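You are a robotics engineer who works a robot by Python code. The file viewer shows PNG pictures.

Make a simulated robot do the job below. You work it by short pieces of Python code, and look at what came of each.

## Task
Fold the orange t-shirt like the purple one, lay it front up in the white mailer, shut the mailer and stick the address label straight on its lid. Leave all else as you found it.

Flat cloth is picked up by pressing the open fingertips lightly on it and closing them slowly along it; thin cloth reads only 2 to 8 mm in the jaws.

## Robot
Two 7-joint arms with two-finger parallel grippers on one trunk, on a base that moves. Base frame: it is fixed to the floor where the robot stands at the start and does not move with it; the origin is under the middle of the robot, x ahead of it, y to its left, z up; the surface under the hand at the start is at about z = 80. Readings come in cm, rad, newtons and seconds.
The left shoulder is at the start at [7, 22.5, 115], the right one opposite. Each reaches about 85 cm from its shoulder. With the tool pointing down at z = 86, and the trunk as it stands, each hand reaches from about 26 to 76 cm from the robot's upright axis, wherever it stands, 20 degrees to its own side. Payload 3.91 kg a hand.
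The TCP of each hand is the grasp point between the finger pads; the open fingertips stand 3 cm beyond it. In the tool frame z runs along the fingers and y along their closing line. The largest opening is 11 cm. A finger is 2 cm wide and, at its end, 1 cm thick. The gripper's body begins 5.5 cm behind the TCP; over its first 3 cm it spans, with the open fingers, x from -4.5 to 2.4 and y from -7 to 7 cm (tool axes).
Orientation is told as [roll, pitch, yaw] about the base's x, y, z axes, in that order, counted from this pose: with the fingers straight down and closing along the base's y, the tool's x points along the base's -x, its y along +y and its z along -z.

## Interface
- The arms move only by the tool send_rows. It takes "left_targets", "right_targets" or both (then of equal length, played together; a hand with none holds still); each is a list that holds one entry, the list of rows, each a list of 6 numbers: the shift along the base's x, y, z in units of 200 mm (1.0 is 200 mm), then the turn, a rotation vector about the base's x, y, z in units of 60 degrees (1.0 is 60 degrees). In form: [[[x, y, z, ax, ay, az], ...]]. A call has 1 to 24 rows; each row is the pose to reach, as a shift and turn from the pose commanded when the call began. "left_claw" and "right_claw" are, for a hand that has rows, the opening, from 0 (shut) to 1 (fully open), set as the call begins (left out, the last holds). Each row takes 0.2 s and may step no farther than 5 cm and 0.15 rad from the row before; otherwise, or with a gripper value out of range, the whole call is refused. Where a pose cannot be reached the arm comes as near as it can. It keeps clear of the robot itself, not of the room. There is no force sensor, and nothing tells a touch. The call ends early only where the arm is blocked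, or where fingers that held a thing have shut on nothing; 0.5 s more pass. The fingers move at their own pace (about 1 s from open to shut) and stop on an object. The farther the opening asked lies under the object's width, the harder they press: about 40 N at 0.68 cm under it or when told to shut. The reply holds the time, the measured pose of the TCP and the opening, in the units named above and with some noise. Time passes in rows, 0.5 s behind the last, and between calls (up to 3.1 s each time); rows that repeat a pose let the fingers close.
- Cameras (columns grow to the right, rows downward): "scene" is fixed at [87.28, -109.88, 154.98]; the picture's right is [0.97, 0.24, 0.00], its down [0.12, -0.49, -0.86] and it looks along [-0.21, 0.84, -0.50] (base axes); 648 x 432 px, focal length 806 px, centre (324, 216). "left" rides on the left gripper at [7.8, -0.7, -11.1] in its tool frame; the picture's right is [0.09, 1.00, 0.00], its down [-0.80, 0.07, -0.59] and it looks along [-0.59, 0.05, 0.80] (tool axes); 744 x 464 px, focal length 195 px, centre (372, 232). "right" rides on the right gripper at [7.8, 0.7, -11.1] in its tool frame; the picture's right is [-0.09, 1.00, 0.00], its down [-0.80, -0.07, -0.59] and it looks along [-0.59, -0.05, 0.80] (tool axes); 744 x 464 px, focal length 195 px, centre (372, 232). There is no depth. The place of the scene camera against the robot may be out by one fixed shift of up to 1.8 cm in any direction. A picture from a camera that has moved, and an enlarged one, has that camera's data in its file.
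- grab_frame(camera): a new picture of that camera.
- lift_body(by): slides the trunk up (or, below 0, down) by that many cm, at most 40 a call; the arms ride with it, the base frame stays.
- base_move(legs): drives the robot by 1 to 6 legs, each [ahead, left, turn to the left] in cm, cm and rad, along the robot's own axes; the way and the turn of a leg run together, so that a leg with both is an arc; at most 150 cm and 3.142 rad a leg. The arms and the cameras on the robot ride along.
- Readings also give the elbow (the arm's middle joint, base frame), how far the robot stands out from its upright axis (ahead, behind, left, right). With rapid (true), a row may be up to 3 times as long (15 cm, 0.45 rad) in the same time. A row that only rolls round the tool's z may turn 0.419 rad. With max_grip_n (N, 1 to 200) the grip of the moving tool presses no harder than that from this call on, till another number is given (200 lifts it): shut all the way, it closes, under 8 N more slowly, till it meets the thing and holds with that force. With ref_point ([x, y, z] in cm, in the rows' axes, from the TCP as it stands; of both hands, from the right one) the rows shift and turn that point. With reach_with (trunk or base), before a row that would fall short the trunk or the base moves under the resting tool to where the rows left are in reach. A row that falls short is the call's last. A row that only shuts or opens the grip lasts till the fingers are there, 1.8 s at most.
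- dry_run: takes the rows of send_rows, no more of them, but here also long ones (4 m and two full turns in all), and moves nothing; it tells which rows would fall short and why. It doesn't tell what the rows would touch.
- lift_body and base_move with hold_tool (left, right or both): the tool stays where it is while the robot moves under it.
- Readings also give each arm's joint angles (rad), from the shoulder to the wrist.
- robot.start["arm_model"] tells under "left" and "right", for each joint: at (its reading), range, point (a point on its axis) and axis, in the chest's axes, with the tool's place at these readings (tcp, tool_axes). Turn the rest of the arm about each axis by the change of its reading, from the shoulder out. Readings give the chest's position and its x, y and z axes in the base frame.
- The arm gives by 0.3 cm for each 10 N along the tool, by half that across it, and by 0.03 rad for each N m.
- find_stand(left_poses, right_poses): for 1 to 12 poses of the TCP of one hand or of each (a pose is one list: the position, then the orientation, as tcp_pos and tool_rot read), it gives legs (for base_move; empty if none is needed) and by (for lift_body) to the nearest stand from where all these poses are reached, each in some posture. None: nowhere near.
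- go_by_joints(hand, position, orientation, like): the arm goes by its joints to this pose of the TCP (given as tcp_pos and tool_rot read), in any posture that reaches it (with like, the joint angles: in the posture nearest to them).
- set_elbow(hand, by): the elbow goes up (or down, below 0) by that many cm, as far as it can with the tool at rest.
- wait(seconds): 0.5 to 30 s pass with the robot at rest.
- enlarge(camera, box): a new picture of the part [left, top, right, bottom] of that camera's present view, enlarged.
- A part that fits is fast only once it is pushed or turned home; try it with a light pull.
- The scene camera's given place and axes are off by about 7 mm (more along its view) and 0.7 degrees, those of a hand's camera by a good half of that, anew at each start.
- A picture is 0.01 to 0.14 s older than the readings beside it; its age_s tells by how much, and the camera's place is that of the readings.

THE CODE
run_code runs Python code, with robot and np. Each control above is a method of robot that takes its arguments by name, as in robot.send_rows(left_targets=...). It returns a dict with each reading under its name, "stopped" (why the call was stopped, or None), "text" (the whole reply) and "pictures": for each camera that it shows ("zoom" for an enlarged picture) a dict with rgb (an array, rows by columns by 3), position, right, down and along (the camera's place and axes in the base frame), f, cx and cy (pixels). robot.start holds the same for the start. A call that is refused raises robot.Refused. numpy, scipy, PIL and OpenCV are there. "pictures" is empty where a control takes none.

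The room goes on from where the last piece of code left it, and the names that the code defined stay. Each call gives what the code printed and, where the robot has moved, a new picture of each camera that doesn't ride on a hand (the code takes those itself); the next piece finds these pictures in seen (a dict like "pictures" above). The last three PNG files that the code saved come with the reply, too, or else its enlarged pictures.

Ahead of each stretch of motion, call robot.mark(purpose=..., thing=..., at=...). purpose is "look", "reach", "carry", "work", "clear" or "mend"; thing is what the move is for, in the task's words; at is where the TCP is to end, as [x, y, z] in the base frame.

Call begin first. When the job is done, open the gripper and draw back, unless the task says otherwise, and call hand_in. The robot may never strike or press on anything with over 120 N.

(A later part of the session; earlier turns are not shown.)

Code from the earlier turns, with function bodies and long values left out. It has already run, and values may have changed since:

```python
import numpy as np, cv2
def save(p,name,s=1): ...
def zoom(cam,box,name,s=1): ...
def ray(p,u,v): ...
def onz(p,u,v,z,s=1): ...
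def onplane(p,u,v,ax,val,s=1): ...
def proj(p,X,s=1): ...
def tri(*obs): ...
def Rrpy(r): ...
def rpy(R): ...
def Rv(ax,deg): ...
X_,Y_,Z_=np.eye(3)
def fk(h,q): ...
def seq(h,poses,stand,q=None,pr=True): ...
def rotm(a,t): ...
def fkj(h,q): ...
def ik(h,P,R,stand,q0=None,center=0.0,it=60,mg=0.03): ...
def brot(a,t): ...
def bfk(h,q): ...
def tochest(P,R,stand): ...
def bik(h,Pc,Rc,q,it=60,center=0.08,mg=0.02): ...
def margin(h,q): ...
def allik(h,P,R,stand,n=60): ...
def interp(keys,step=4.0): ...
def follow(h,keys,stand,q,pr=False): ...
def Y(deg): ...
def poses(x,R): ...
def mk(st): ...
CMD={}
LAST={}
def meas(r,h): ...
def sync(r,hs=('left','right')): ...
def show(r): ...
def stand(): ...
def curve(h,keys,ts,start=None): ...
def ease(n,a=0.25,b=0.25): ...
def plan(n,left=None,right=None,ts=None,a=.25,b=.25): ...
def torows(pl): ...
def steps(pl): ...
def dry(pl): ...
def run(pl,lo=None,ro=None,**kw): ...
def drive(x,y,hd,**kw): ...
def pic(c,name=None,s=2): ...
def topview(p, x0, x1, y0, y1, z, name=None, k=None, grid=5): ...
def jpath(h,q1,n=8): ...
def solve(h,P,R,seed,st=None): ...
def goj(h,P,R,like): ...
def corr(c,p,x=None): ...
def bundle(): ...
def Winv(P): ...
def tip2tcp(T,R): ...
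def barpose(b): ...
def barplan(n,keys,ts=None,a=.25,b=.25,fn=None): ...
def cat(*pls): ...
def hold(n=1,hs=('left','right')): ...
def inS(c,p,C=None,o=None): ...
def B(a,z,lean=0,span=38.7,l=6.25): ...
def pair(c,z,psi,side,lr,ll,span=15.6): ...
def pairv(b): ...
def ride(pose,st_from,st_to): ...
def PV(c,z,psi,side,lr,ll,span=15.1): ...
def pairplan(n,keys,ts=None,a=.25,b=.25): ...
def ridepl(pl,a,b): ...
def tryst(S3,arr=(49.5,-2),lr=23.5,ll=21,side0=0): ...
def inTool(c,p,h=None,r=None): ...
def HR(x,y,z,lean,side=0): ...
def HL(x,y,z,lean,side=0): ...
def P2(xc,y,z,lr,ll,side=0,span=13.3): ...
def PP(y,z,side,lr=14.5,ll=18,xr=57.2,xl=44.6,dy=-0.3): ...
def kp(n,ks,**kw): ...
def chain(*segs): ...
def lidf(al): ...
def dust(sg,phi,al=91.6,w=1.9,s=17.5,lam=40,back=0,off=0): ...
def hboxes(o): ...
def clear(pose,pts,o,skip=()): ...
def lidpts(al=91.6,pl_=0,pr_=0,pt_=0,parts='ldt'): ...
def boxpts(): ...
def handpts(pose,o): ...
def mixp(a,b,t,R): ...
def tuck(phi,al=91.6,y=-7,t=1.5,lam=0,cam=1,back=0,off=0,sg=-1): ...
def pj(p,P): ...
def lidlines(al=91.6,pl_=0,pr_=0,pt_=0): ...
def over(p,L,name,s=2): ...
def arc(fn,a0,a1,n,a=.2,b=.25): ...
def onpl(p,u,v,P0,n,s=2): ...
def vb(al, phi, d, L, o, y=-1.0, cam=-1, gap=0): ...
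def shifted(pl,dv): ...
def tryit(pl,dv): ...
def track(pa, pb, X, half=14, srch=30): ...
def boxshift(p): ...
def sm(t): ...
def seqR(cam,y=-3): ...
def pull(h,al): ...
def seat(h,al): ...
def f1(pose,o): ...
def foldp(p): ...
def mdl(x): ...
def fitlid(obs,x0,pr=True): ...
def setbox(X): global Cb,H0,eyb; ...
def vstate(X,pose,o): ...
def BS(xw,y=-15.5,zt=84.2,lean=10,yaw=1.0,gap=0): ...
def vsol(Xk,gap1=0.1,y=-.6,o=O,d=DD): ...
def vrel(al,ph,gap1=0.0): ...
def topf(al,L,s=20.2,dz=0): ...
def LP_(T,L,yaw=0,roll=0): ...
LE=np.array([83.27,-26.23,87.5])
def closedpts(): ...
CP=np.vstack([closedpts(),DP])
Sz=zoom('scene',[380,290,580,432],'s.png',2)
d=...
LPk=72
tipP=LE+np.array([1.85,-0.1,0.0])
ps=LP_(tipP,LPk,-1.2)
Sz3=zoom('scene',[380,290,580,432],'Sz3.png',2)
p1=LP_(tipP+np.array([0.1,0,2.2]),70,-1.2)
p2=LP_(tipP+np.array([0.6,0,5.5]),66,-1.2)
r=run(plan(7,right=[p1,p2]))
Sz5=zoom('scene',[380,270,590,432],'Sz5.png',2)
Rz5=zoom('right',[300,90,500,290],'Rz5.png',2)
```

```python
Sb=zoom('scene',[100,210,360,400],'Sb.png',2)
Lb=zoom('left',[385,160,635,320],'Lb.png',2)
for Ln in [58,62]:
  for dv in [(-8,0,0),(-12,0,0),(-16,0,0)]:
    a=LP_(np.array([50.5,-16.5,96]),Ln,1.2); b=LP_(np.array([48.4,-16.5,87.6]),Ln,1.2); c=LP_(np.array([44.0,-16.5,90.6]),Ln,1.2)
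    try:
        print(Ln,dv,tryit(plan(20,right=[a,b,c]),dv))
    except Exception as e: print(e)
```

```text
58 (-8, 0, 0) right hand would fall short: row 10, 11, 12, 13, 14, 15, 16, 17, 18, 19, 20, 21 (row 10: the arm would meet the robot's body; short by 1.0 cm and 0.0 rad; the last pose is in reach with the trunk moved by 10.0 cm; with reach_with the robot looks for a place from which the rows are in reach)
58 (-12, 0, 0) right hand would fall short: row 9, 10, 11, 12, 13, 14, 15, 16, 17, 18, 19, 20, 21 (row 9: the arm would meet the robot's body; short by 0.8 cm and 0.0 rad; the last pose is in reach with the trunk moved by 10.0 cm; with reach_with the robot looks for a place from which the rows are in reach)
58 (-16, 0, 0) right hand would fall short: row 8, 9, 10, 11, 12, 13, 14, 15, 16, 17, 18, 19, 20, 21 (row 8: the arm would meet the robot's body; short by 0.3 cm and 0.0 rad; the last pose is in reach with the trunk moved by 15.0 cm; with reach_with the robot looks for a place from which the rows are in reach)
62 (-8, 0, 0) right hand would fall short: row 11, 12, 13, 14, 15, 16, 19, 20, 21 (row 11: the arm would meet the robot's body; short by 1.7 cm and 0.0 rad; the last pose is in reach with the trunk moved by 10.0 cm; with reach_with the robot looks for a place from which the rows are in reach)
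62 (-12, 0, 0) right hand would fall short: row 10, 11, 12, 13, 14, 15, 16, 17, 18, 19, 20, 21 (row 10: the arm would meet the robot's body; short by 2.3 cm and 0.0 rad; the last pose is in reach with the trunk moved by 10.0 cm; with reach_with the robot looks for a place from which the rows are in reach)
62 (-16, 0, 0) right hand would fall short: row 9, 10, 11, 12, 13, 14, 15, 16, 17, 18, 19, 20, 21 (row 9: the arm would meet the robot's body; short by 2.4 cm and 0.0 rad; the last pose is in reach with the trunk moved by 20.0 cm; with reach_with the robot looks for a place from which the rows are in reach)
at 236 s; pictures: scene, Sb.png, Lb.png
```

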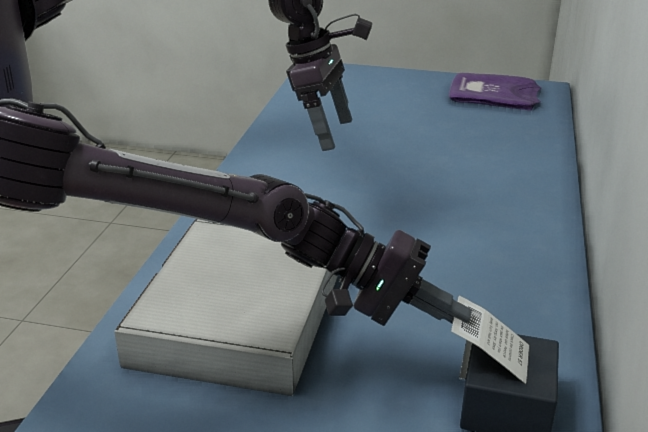

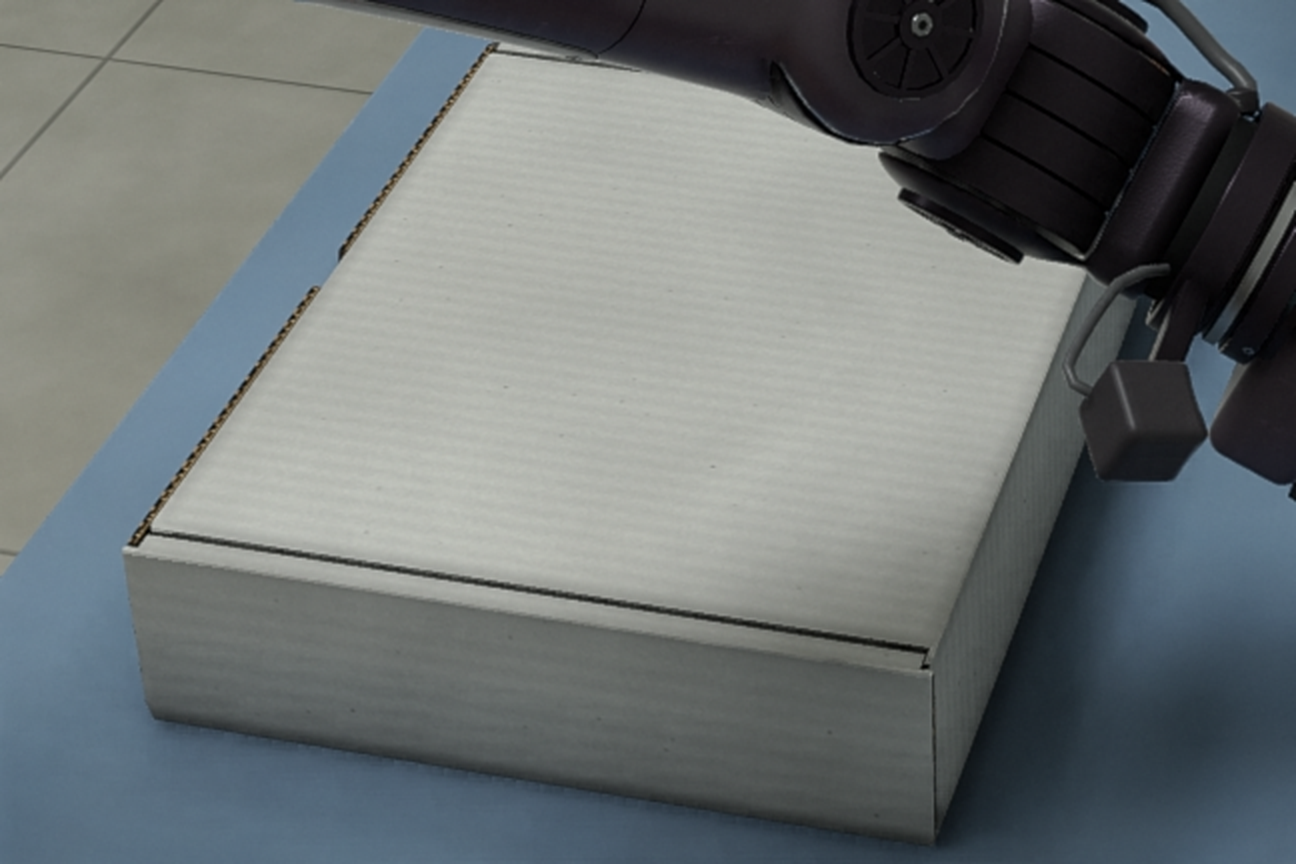

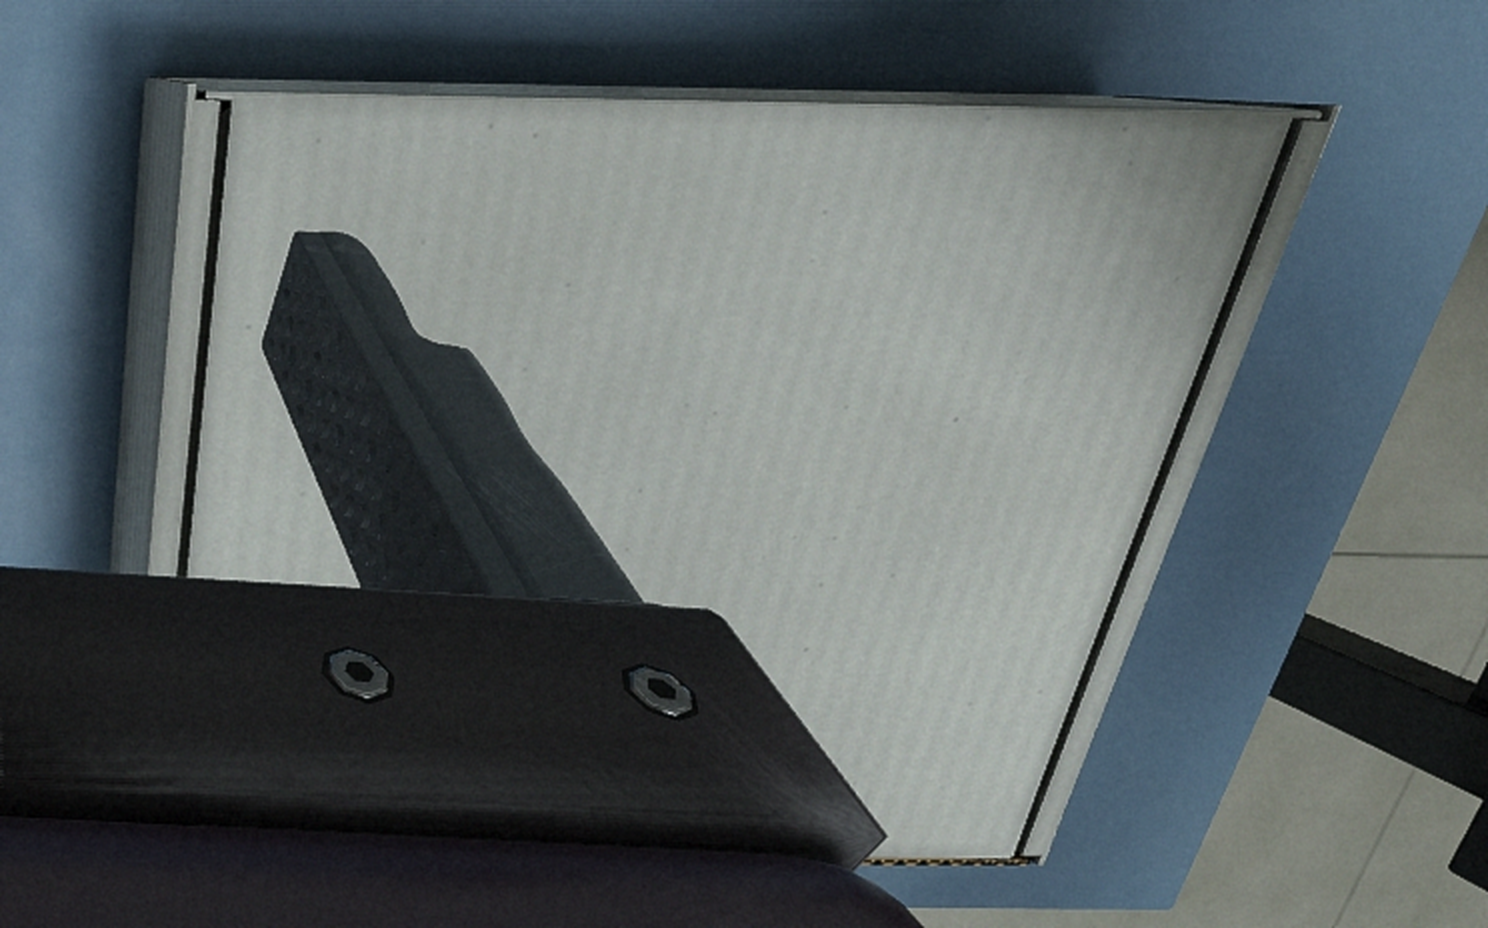

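```python
FR=tri((Sb,151,531,2),(Lb,1014,856,2)); HR=tri((Sb,926,650,2),(Lb,1294,119,2)); print(FR,HR)
for z in [86.6]:
    fr=onz(Sb,151,531,z,2); hr=onz(Sb,926,650,z,2); fl=onz(Sb,491,54,z,2)
    print('scene',fr,hr,fl, np.degrees(np.arctan2(*(hr-fr)[[1,0]])), np.degrees(np.arctan2(*(fl-fr)[[1,0]]))-90)
    fr=onz(Lb,1014,856,z,2); hr=onz(Lb,1294,119,z,2); hl=onz(Lb,231,101,z,2); ml=onz(Lb,188,575,z,2)
    print('left',fr,hr,hl, np.degrees(np.arctan2(*(hr-fr)[[1,0]])), np.degrees(np.arctan2(*(hl-hr)[[1,0]]))-90, np.degrees(np.arctan2(*(hl-ml)[[1,0]])))
a=onz(Sb,152,719,80,2); b=onz(Sb,935,846,80,2); print('bottom',a,b,np.degrees(np.arctan2(*(b-a)[[1,0]])))
for Ln in [60]:
  for dv in [(6,0,0),(10,0,0),(14,0,0)]:
    a=LP_(np.array([50.5,-16.5,96]),Ln,1.2); b=LP_(np.array([48.4,-16.5,87.6]),Ln,1.2); c=LP_(np.array([44.0,-16.5,90.6]),Ln,1.2)
    print(Ln,dv,tryit(plan(20,right=[a,b,c]),dv))
print('label now', onz(Sz5,868,604,87.45,2), onz(Sz5,882,399,87.45,2), tri((Sz5,868,604,2),(Rz5,677,203,2)), tri((Sz5,622,410,2),(Rz5,608,293,2)))
```

```text
(array([ 40.03, -31.8 ,  86.46]), [0.39, 0.39]) (array([ 63.94, -31.05,  86.23]), [0.35, 0.35])
scene [ 39.66 -31.69  86.6 ] [ 63.7  -31.45  86.6 ] [39.15 -2.97 86.6 ] 0.5595914970654418 1.0018022427264555
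left [ 40.64 -31.36  86.6 ] [ 64.29 -30.48  86.6 ] [63.37 -2.18 86.6 ] 2.129591268398037 1.849809124317602 2.075775194353253
bottom [ 39.25 -32.65  80.  ] [ 64.08 -32.34  80.  ] 0.726175913026465
60 (6, 0, 0) every row is in reach
60 (10, 0, 0) right hand would fall short: row 1, 2 (row 1: the arm is stretched; short by 2.9 cm and 0.0 rad; another posture of the arm reaches the last pose; with reach_with the robot looks for a place from which the rows are in reach)
60 (14, 0, 0) right hand would fall short: row 1, 2, 3, 4 (row 1: the arm is stretched; short by 6.9 cm and 0.0 rad; another posture of the arm reaches the last pose; with reach_with the robot looks for a place from which the rows are in reach)
label now [ 93.55 -31.08  87.45] [ 93.68 -23.49  87.45] (array([ 93.66, -30.42,  87.25]), [0.29, 0.29]) (array([ 87.57, -30.31,  91.73]), [0.3, 0.3])
at 236 s; pictures: scene
```

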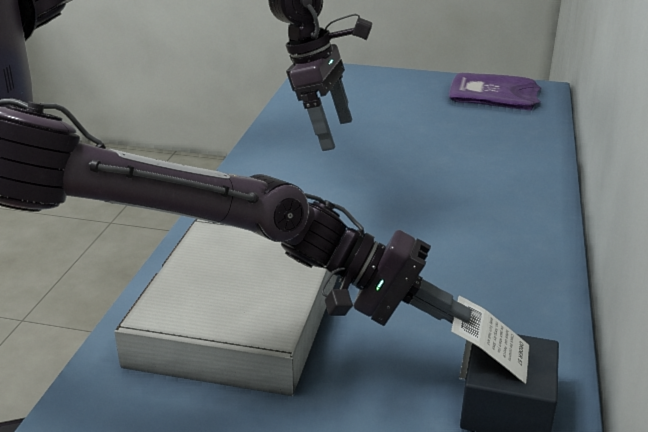

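```python
Sbc=corr('scene',Sb); Lbc=corr('left',Lb); Sz5c=corr('scene',Sz5); Rz5c=corr('right',Rz5)
print(Sb['position'],Sbc['position'],Sz['position'])
FR=tri((Sbc,151,531,2),(Lbc,1014,856,2)); HR=tri((Sbc,926,650,2),(Lbc,1294,119,2)); print(FR,HR)
yw=lambda v: np.degrees(np.arctan2(v[1],v[0]))
for z in [86.6]:
    fr=onz(Sbc,151,531,z,2); hr=onz(Sbc,926,650,z,2); fl=onz(Sbc,491,54,z,2)
    print('scene',fr,hr,fl, yw(hr-fr), yw(fl-fr)-90,(hr+fl)/2)
    fr=onz(Lbc,1014,856,z,2); hr=onz(Lbc,1294,119,z,2); hl=onz(Lbc,231,101,z,2); ml=onz(Lbc,188,575,z,2)
    print('left',fr,hr,hl, yw(hr-fr), yw(hl-hr)-90, yw(hl-ml),(fr+hl)/2)
a=onz(Sbc,152,719,80,2); b=onz(Sbc,935,846,80,2); print('bottom',a,b,yw(b-a))
print('label now', onz(Sz5c,868,604,87.45,2), onz(Sz5c,882,399,87.45,2), tri((Sz5c,868,604,2),(Rz5c,677,203,2)), tri((Sz5c,622,410,2),(Rz5c,608,293,2)))
Sz3c=corr('scene',Sz3)
q=[onz(Sz3c,u,v,87.5,2) for u,v in [(411,478),(982,577),(996,340)]]; print(q,yw(q[1]-q[0]),yw(q[2]-q[1])-90)
```

```text
[  87.28 -109.88  154.98] [  87.16 -108.89  154.2 ] [  87.28 -109.88  154.98]
(array([ 40.11, -31.38,  86.63]), [0.13, 0.13]) (array([ 63.87, -30.78,  86.57]), [0.06, 0.06])
scene [ 40.25 -31.43  86.6 ] [ 63.95 -30.82  86.6 ] [39.48 -2.79 86.6 ] 1.4826389294542701 1.5304828130904582 [ 51.72 -16.81  86.6 ]
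left [ 39.92 -31.51  86.6 ] [ 63.82 -30.76  86.6 ] [63.11 -2.21 86.6 ] 1.794593024266509 1.4150275998300401 1.6601032929540815 [ 51.51 -16.86  86.6 ]
bottom [ 39.87 -32.28  80.  ] [ 64.38 -31.6   80.  ] 1.5907047352261092
label now [ 93.58 -29.98  87.45] [ 93.67 -22.36  87.45] (array([ 93.55, -30.21,  87.61]), [0.03, 0.03]) (array([ 87.53, -30.11,  91.99]), [0.03, 0.03])
[array([ 83.17, -29.99,  87.5 ]), array([ 94.61, -30.06,  87.5 ]), array([ 94.73, -22.37,  87.5 ])] -0.3794673927764442 -0.898891516928245
at 236 s; pictures: none, as the robot has not moved
```

```python
LC=np.array([51.65,-16.83,86.6]); BY=1.57
ex=np.array([np.cos(np.radians(BY)),np.sin(np.radians(BY)),0]); ey=np.array([-ex[1],ex[0],0])
def onlid(s,t=0,h=0): return LC+s*ex+t*ey+h*Z_
TY=1.0
def lab(s,h,Ln): return LP_(onlid(s,-0.1,h),Ln,TY)
Rl=CMD['left'][1]
def pressL(s,h,t=0,lean=0,yaw=BY):
    z=-Z_; x=np.array([np.cos(np.radians(yaw)),np.sin(np.radians(yaw)),0]); y=np.cross(z,x)
    R=np.stack([x,y,z],1)
    R=Rv(np.array([-x[1],x[0],0]),-lean)@R
    return (onlid(s,t,h)-3*R[:,2],R)
print(pressL(3,0,lean=18)[1],Rl)
for dv in [(0,0,-6),(0,0,-10),(6,0,0)]:
    pl=plan(20,right=[lab(-1.2,9,58),lab(-3.43,1.1,58),lab(-3.43,1.1,58),lab(-8,4,58)],left=[pressL(6,14,8,8),pressL(3,5),pressL(3,0),pressL(3,0)])
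    print(dv,tryit(pl,dv))
for pz in [lab(-3.43,1.1,58),lab(-8,4,58)]: print(pz[0],clear(pz,CP,0),clear(pz,CP,1.2))
```

```text
[[ 0.95  0.03  0.31]
 [ 0.03 -1.    0.01]
 [ 0.31 -0.   -0.95]] [[ 0.95 -0.03  0.31]
 [-0.03 -1.   -0.  ]
 [ 0.31 -0.01 -0.95]]
(0, 0, -6) every row is in reach
(0, 0, -10) every row is in reach
(6, 0, 0) every row is in reach
[ 45.68 -17.07  89.29] (0.3, 'tip+') (-0.1, 'tip+')
[ 41.11 -17.19  92.19] (3.2, 'tip+') (2.6, 'tip+')
at 236 s; pictures: scene
```

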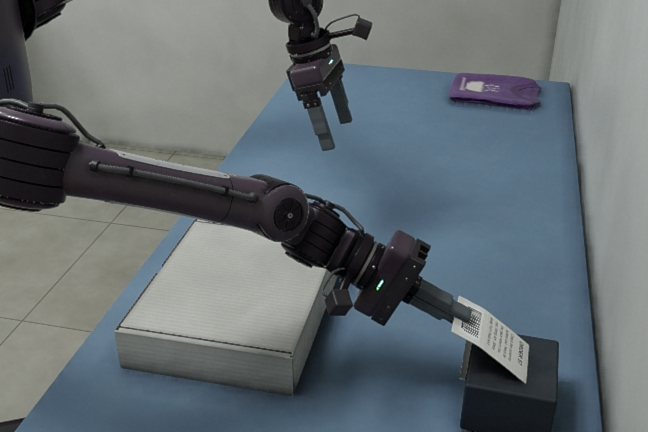

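```python
hov=lab(-0.8,10.0,62)
robot.mark(purpose='carry',thing='address label',at=[float(v) for v in hov[0]])
r=robot.lift_body(by=7)
print(r['stopped'],r['chest_position'] if 'chest_position' in r else '',r['right_tcp_pos'],r['left_tcp_pos'])
for h in ['left','right']: CMD[h]=(CMD[h][0]+7*Z_,CMD[h][1])
LAST['r']=r
Sz6=zoom('scene',[380,230,590,432],'Sz6.png',2)
pl=plan(14,right=[LP_(np.array([68,-21.0,99.3]),64,0),hov],left=[pressL(8,14,11,10)])
d=dry(pl); print(d['text'][:300])
if 'every row' in d['text']:
    r=run(pl,lo=3.0)
    Sz7=zoom('scene',[70,150,370,400],'Sz7.png',2)
    L7=pic('left','L7.png'); R7=pic('right','R7.png')
```

```text
None  [83.05, -26.38, 101.09] [60.69, 5.58, 110.79]
Traceback (most recent call last):
  File "code140", line 8, in <module>
    pl=plan(14,right=[LP_(np.array([68,-21.0,99.3]),64,0),hov],left=[pressL(8,14,11,10)])
  File "code14", line 31, in plan
    ts=np.cumsum(np.max(L,axis=0))
                 ~~~~~~^^^^^^^^^^
ValueError: setting an array element with a sequence. The requested array has an inhomogeneous shape after 1 dimensions. The detected shape was (2,) + inhomogeneous part.
at 238 s; pictures: scene, Sz6.png
```

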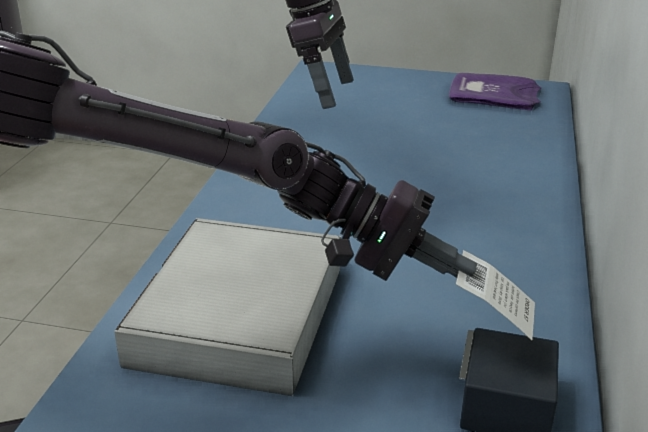

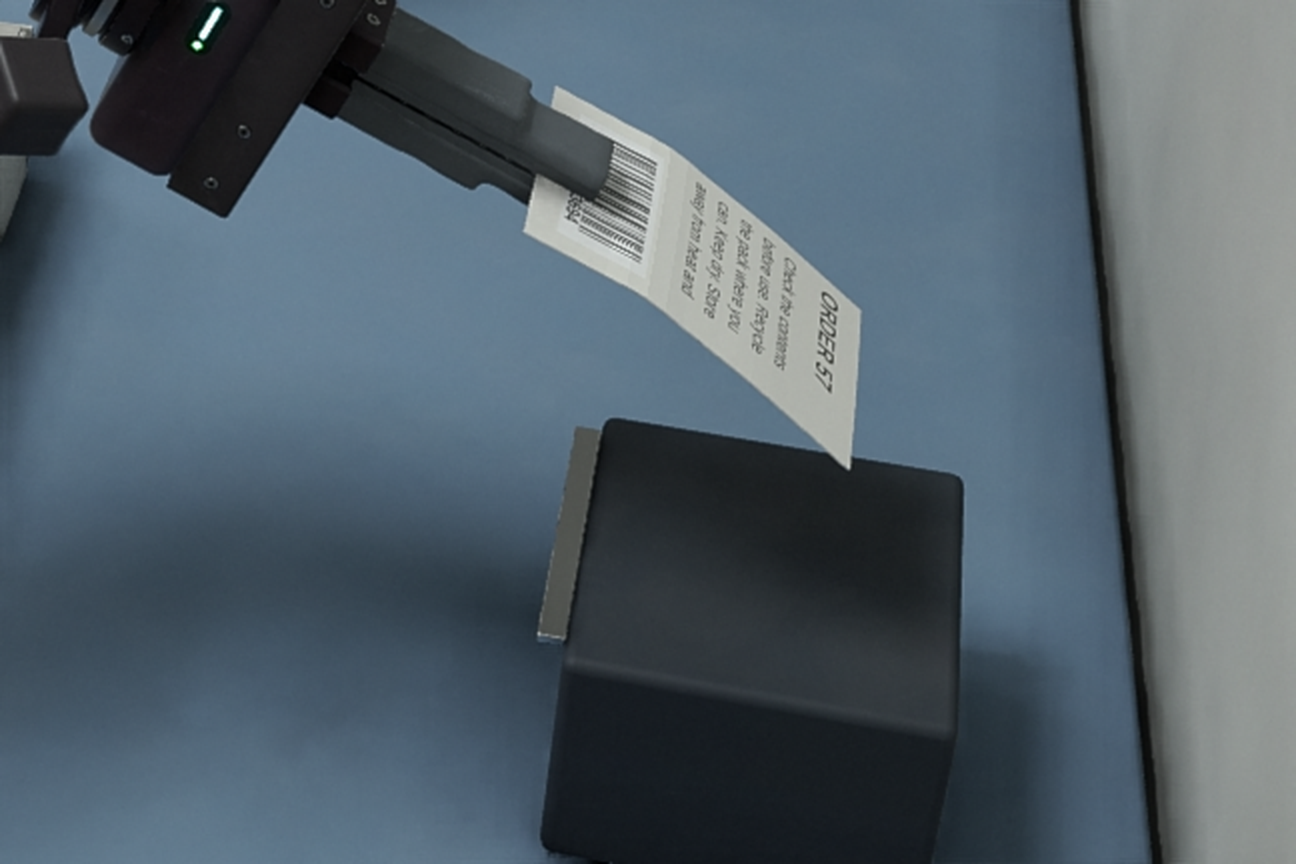

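```python
Sz6c=corr('scene',Sz6)
def ony(p,u,v,y,s=2):
    d=np.array(p['along'])+np.array(p['right'])*(u/s-p['cx'])/p['f']+np.array(p['down'])*(v/s-p['cy'])/p['f']
    o=np.array(p['position']); return o+d*(y-o[1])/d[1]
Pm=meas(r,'right'); tipm=Pm[0]+3*Pm[1][:,2]
print('tip',tipm)
for nm,(u,v) in {'near':(524,232),'h1':(650,297),'far':(850,469)}.items():
    q=ony(Sz6c,u,v,-30.05); print(nm,q,q-tipm)
hov=lab(-0.8,8.5,62)
robot.mark(purpose='carry',thing='address label',at=[float(v) for v in hov[0]])
pl=plan(14,right=[hov],left=[pressL(8,14,11,10)])
d=dry(pl); print(d['text'][:300])
```

```text
tip [ 85.79 -26.44  99.87]
near [ 83.84 -30.05 100.45] [-1.95 -3.61  0.58]
h1 [ 87.4  -30.05  98.94] [ 1.61 -3.61 -0.93]
far [ 93.37 -30.05  94.22] [ 7.58 -3.61 -5.65]
 step left 1.17 0.013
 step right 3.17 0.007
every row is in reach
every row is in reach
at 238 s; pictures: scene
```

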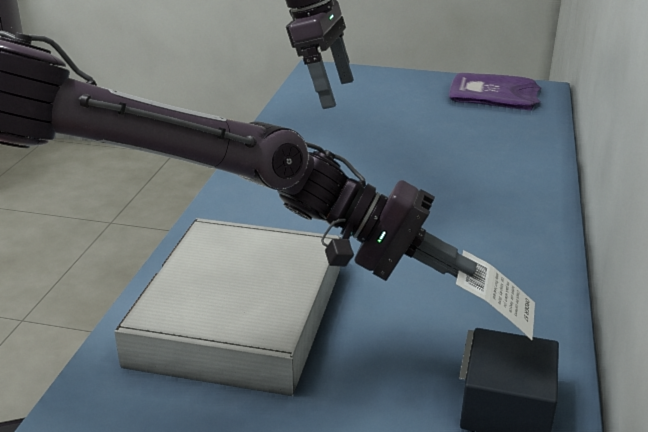

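```python
r=run(pl,lo=3.0)
Sz7=zoom('scene',[70,150,370,400],'Sz7.png',2)
L7=pic('left','L7.png'); R7=pic('right','R7.png')
```

```text
t 241.6 stopped: None base [3.98, -18.91, 0.02] chest 127.44
  left [ 58.88  -5.56 103.61] [  -0.17   10.03 -178.3 ] open 2.94 dP [0.06 0.07 0.06] dR [ 0.17 -0.02  0.16] q [ 1.9   0.47 -1.95  1.59 -1.26  0.12 -0.45]
  right [ 48.22 -17.2   96.48] [-62.11  -0.17  91.21] open 0.0 dP [ 0.02 -0.2  -0.03] dR [ 0.17 -0.11  0.21] q [ 1.11  0.4  -1.75  2.03 -0.69 -1.64  0.86]
at 242 s; pictures: scene, Sz7.png, L7.png, R7.png
```

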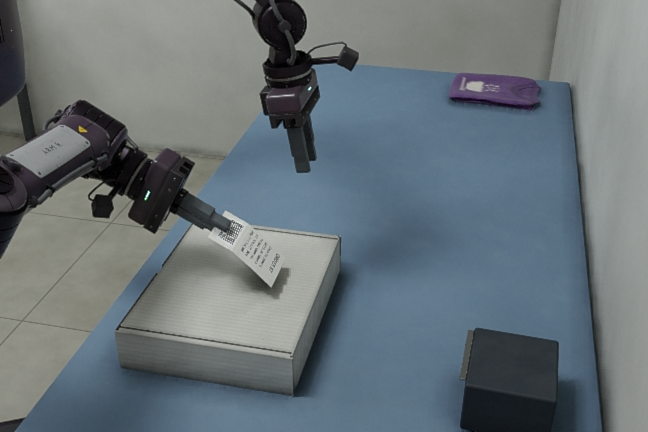

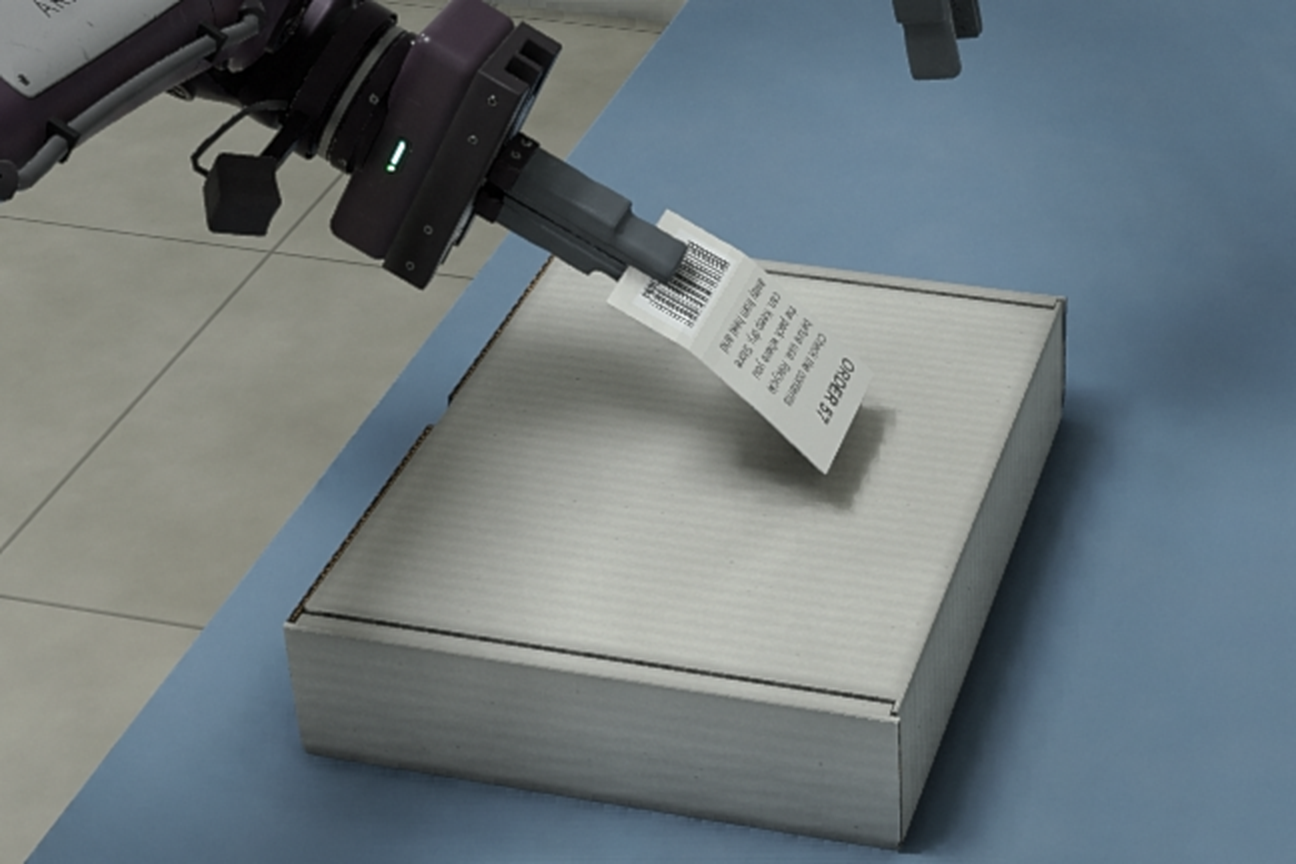

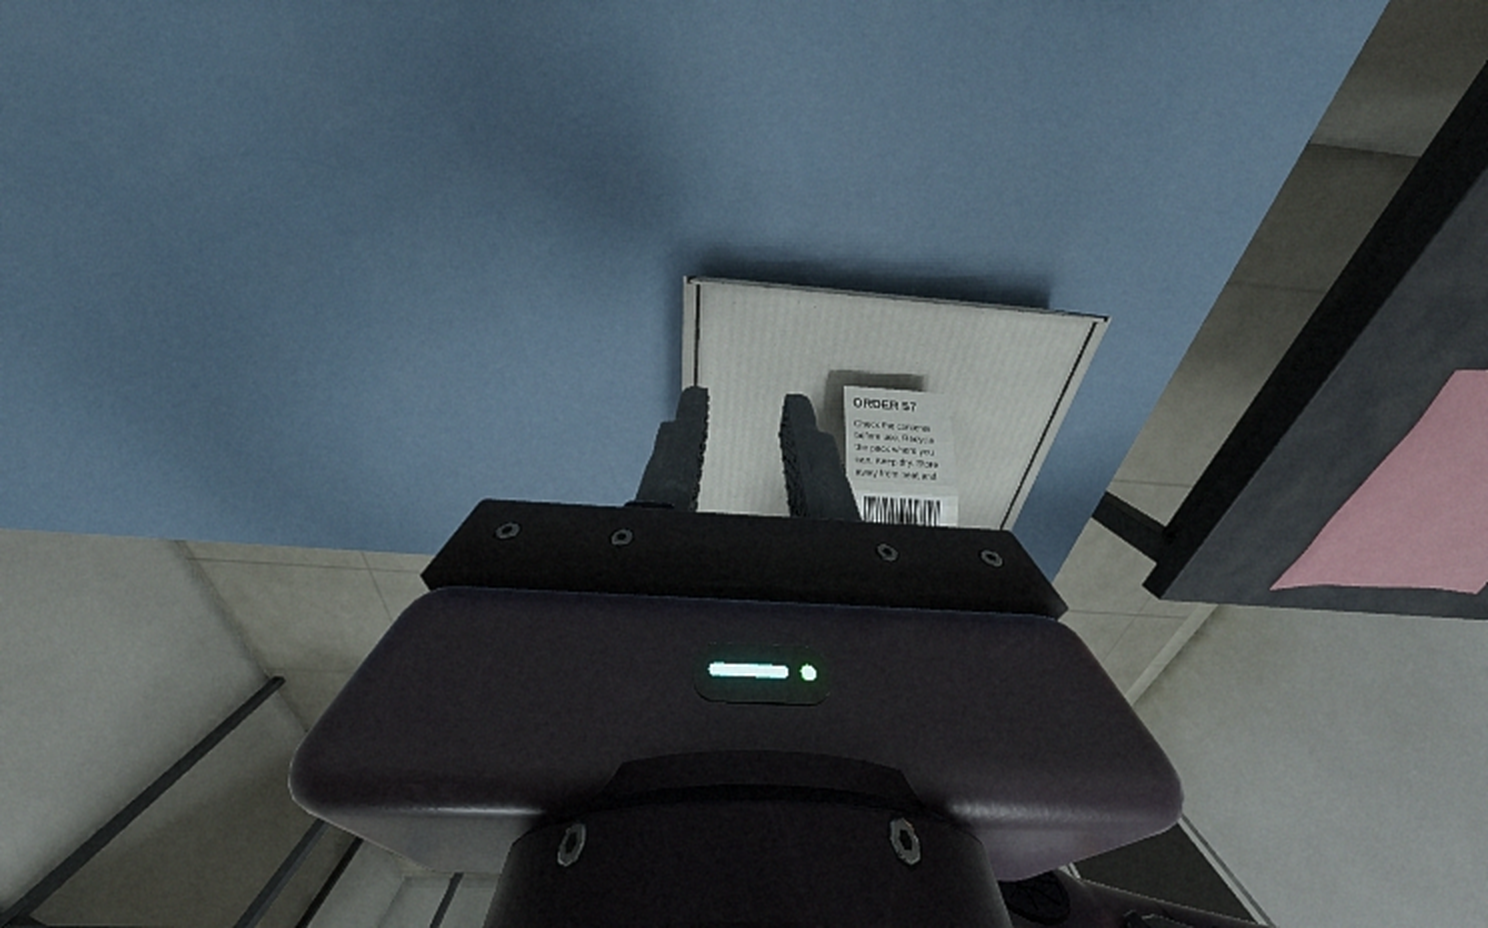

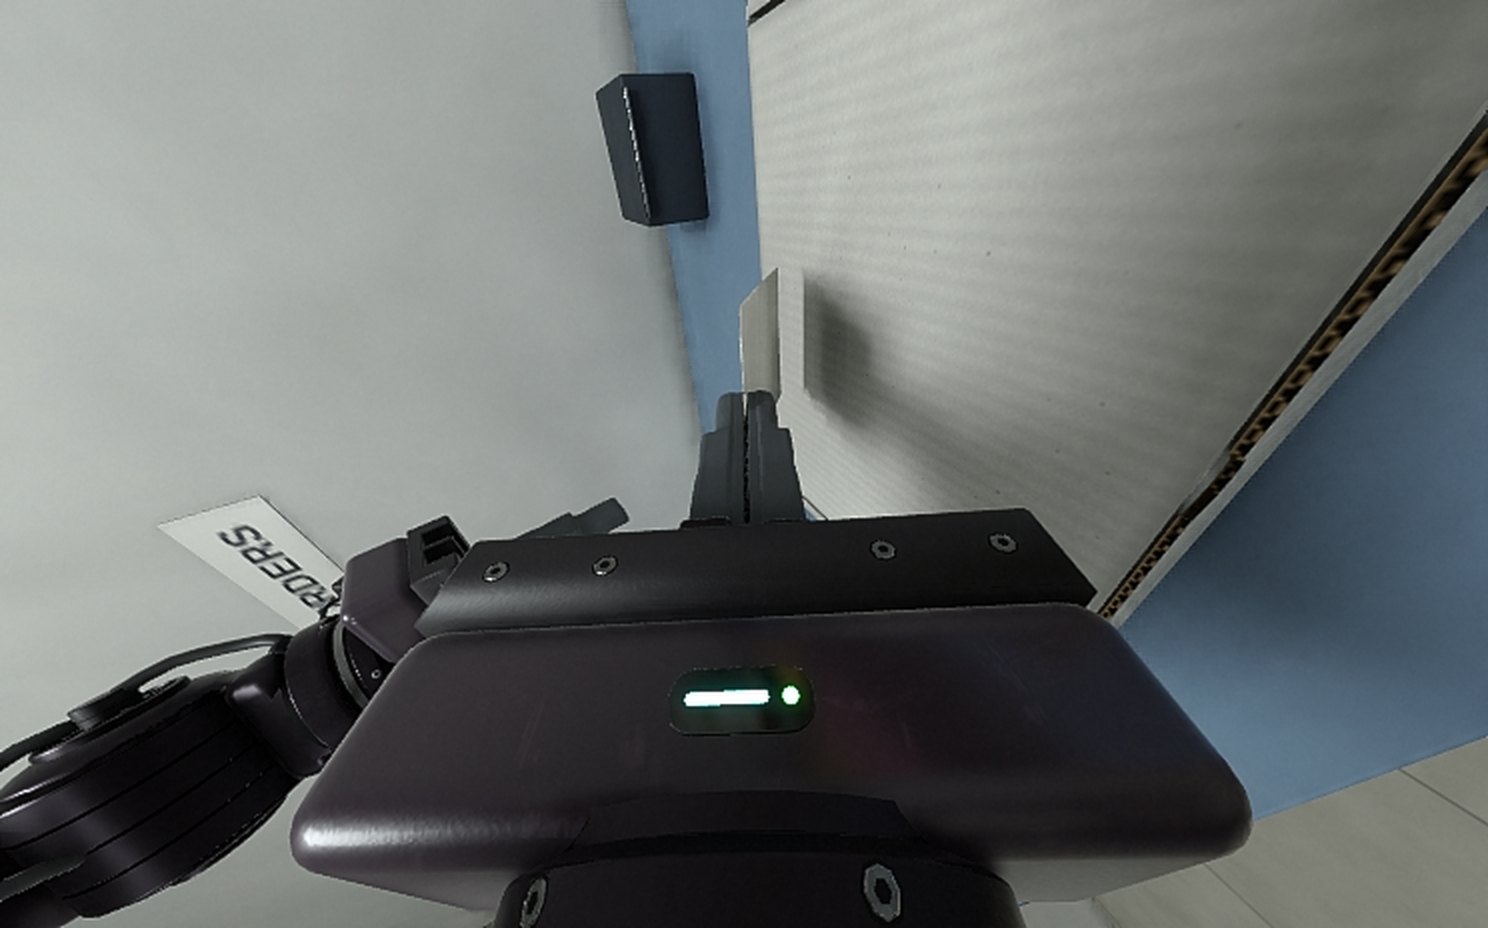

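```python
Lz8=zoom('left',[330,125,570,275],'Lz8.png',2)
Sz8=zoom('scene',[195,200,315,300],'Sz8.png',2)
```

```text
at 242 s; pictures: Lz8.png, Sz8.png
```

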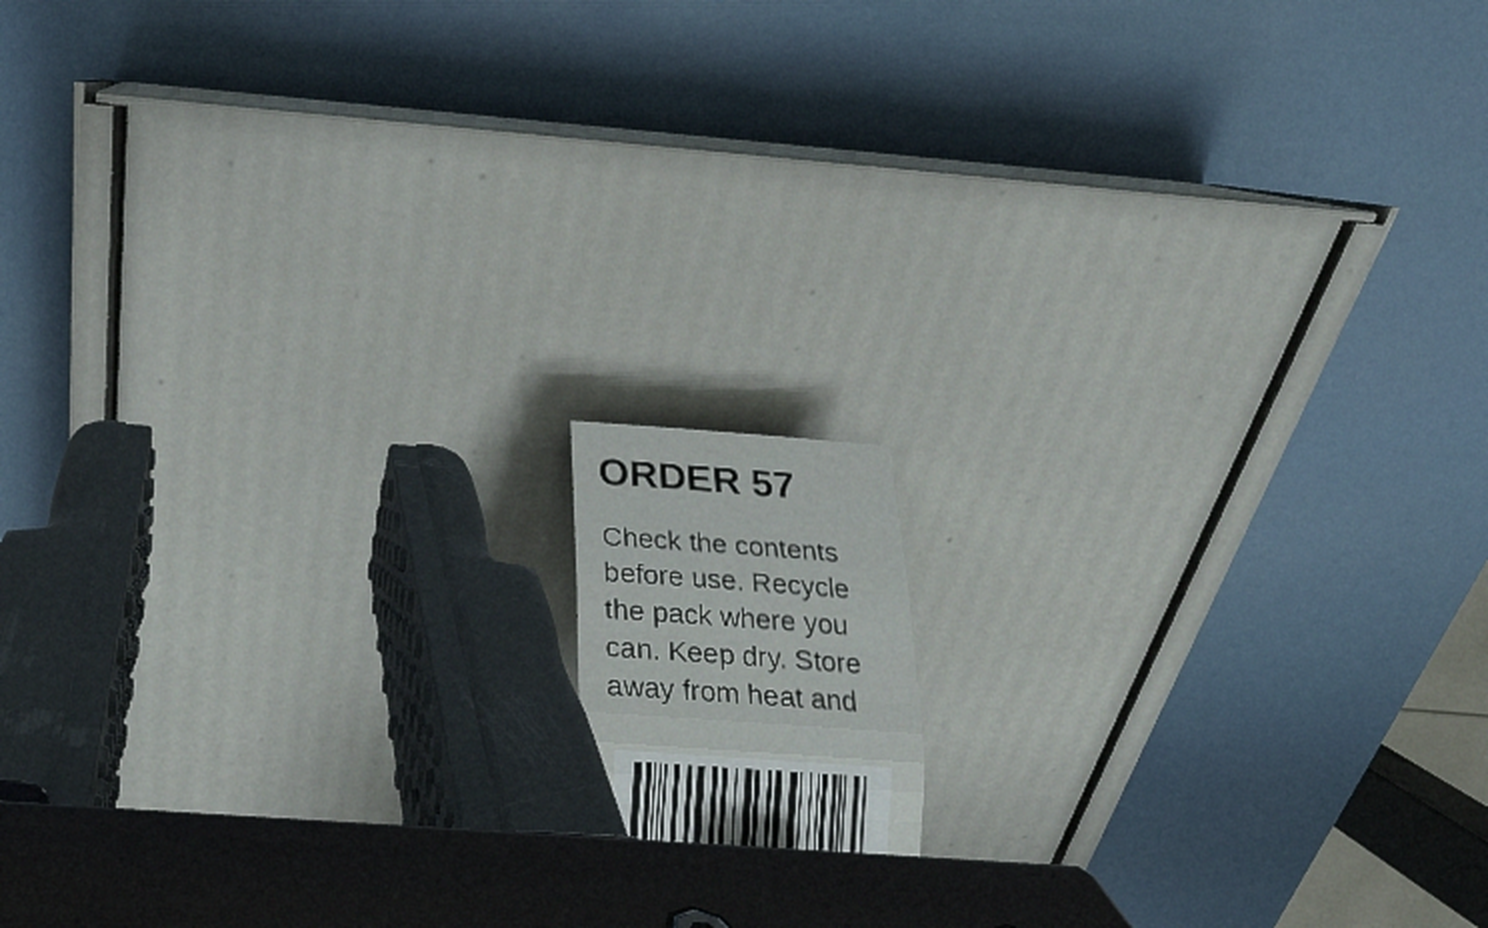

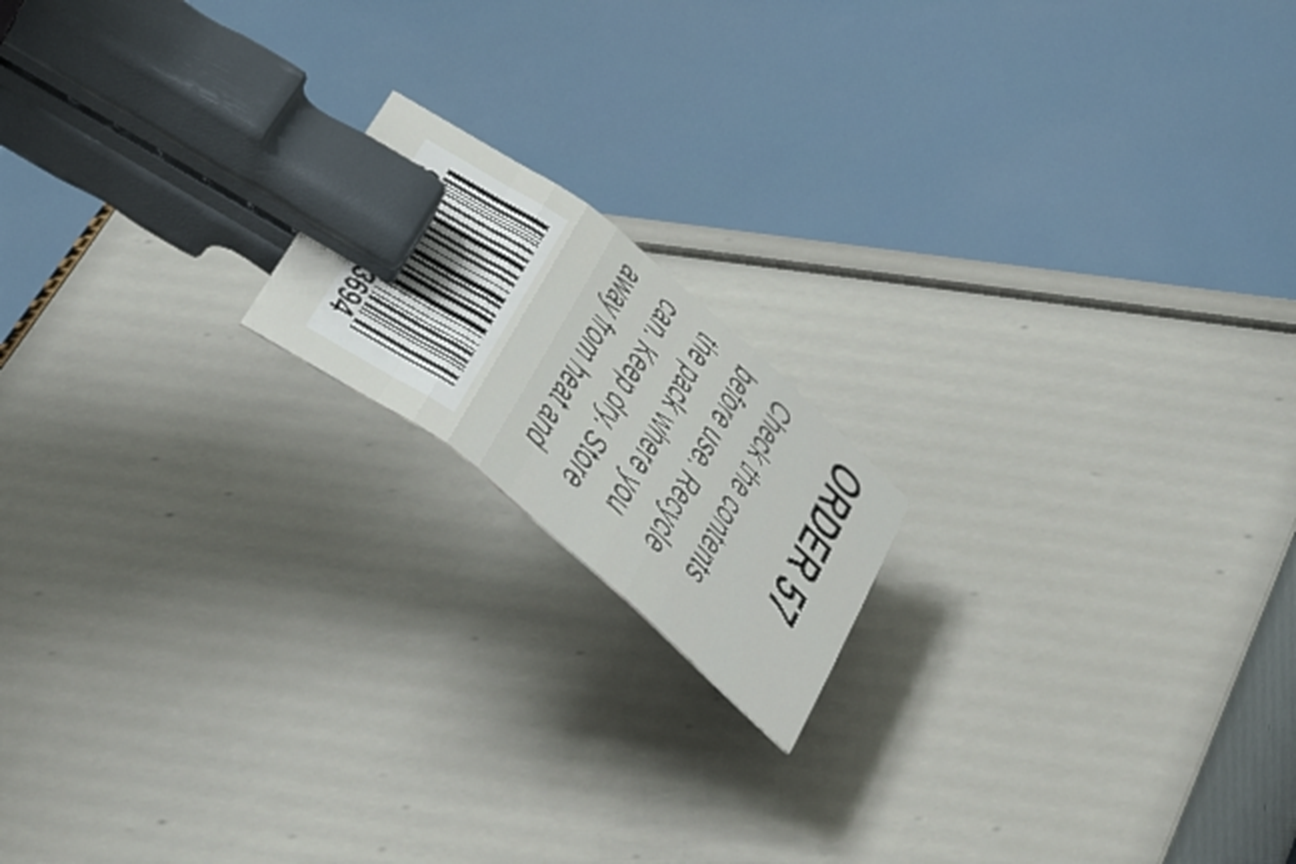

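```python
Lz8c=corr('left',Lz8); Sz8c=corr('scene',Sz8)
fR=tri((Lz8c,889,444,2),(Sz8c,789,754,2)); fL=tri((Lz8c,570,420,2),(Sz8c,908,503,2)); h1R=tri((Lz8c,922,763,2),(Sz8c,449,441,2))
print(fR,fL,h1R)
def loc(p): return np.array([(p-LC)@ex,(p-LC)@ey,p[2]-LC[2]])
print('lid coords',loc(fR[0]),loc(fL[0]),loc(h1R[0]))
z=fR[0][2]
a=onz(Lz8c,570,420,z,2); b=onz(Lz8c,800,437.5,z,2); print('far edge yaw',yw(a-b)-90)
hl=onz(Lz8c,128,106,86.6,2); hr=onz(Lz8c,1344,222,86.6,2); rr=onz(Lz8c,1052,863,86.6,2); print(hl,hr,yw(hl-hr)-90,yw(hr-rr))
nr=onz(Sz8c,240,322,95.9,2); nl=onz(Sz8c,393,91,95.9,2); print('near edge',loc(nr),loc(nl),yw(nl-nr)-90)
Pm=meas(r,'right'); tipm=Pm[0]+3*Pm[1][:,2]; print('tip',loc(tipm))
```

```text
(array([ 58.06, -20.57,  88.94]), [0.07, 0.07]) (array([ 57.84, -12.99,  88.99]), [0.07, 0.07]) (array([ 52.54, -20.68,  94.14]), [0.08, 0.08])
lid coords [ 6.31 -3.91  2.34] [6.29 3.67 2.39] [ 0.78 -3.87  7.54]
far edge yaw 1.6941763272483144
[63.14 -2.29 86.6 ] [ 63.76 -30.81  86.6 ] 1.247262663910874 1.6836492924742177
near edge [-2.52 -3.95  9.3 ] [-2.53  3.69  9.3 ] 1.6028615261501926
tip [-0.79 -0.29  8.48]
at 242 s; pictures: none, as the robot has not moved
```

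```python
def lay(phi,Ln):
    th=np.radians(90-Ln); ph=np.radians(phi)
    s=5.7-7.56*np.cos(ph)-1.83*np.cos(th); h=0.12+7.56*np.sin(ph)+1.83*np.sin(th)
    return LP_(onlid(s,0.0,h),Ln,TY-0.05)
wr=[lay(43,62),lay(32,61),lay(21,60),lay(10,59),lay(0.5,58)]
wl=[pressL(6.8,11.5,8,7.5),pressL(5.6,9,5,5),pressL(4.5,6.5,2.5,2.5),pressL(3.7,4.3,0.8,0.8),pressL(3.3,2.3,0,0)]
pl=plan(13,right=wr,left=wl)
d=dry(pl); print(d['text'][:200]); print([clear(p,CP,0) for p in wr])
if 'every row' in d['text']:
    robot.mark(purpose='carry',thing='address label',at=[float(v) for v in wr[-1][0]])
    r=run(pl)
    Sz9=zoom('scene',[150,215,330,345],'Sz9.png',2)
    Lz9=zoom('left',[220,90,540,290],'Lz9.png',2)
    Rz9=zoom('right',[290,100,470,270],'Rz9.png',2)
```

```text
step left 1.59 0.019
 step right 0.89 0.01
every row is in reach
every row is in reach
[(4.0, 'hous'), (3.4, 'hous'), (2.9, 'tip+'), (1.5, 'tip+'), (0.3, 'tip+')]
t 244.6 stopped: None base [3.98, -18.91, 0.02] chest 127.62
  left [ 54.98 -16.69  91.92] [   0.     -0.11 -178.48] open 2.94 dP [0.03 0.05 0.02] dR [-0.    0.11 -0.05] q [ 1.63  0.12 -1.98  1.31 -1.19  0.16 -0.35]
  right [ 45.7  -17.17  89.34] [-58.21   0.11  91.1 ] open 0.0 dP [ 0.   -0.2  -0.01] dR [-0.11 -0.21  0.15] q [ 1.12  0.3  -1.96  1.91 -0.64 -1.59  1.  ]
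at 245 s; pictures: scene, Sz9.png, Lz9.png, Rz9.png
```

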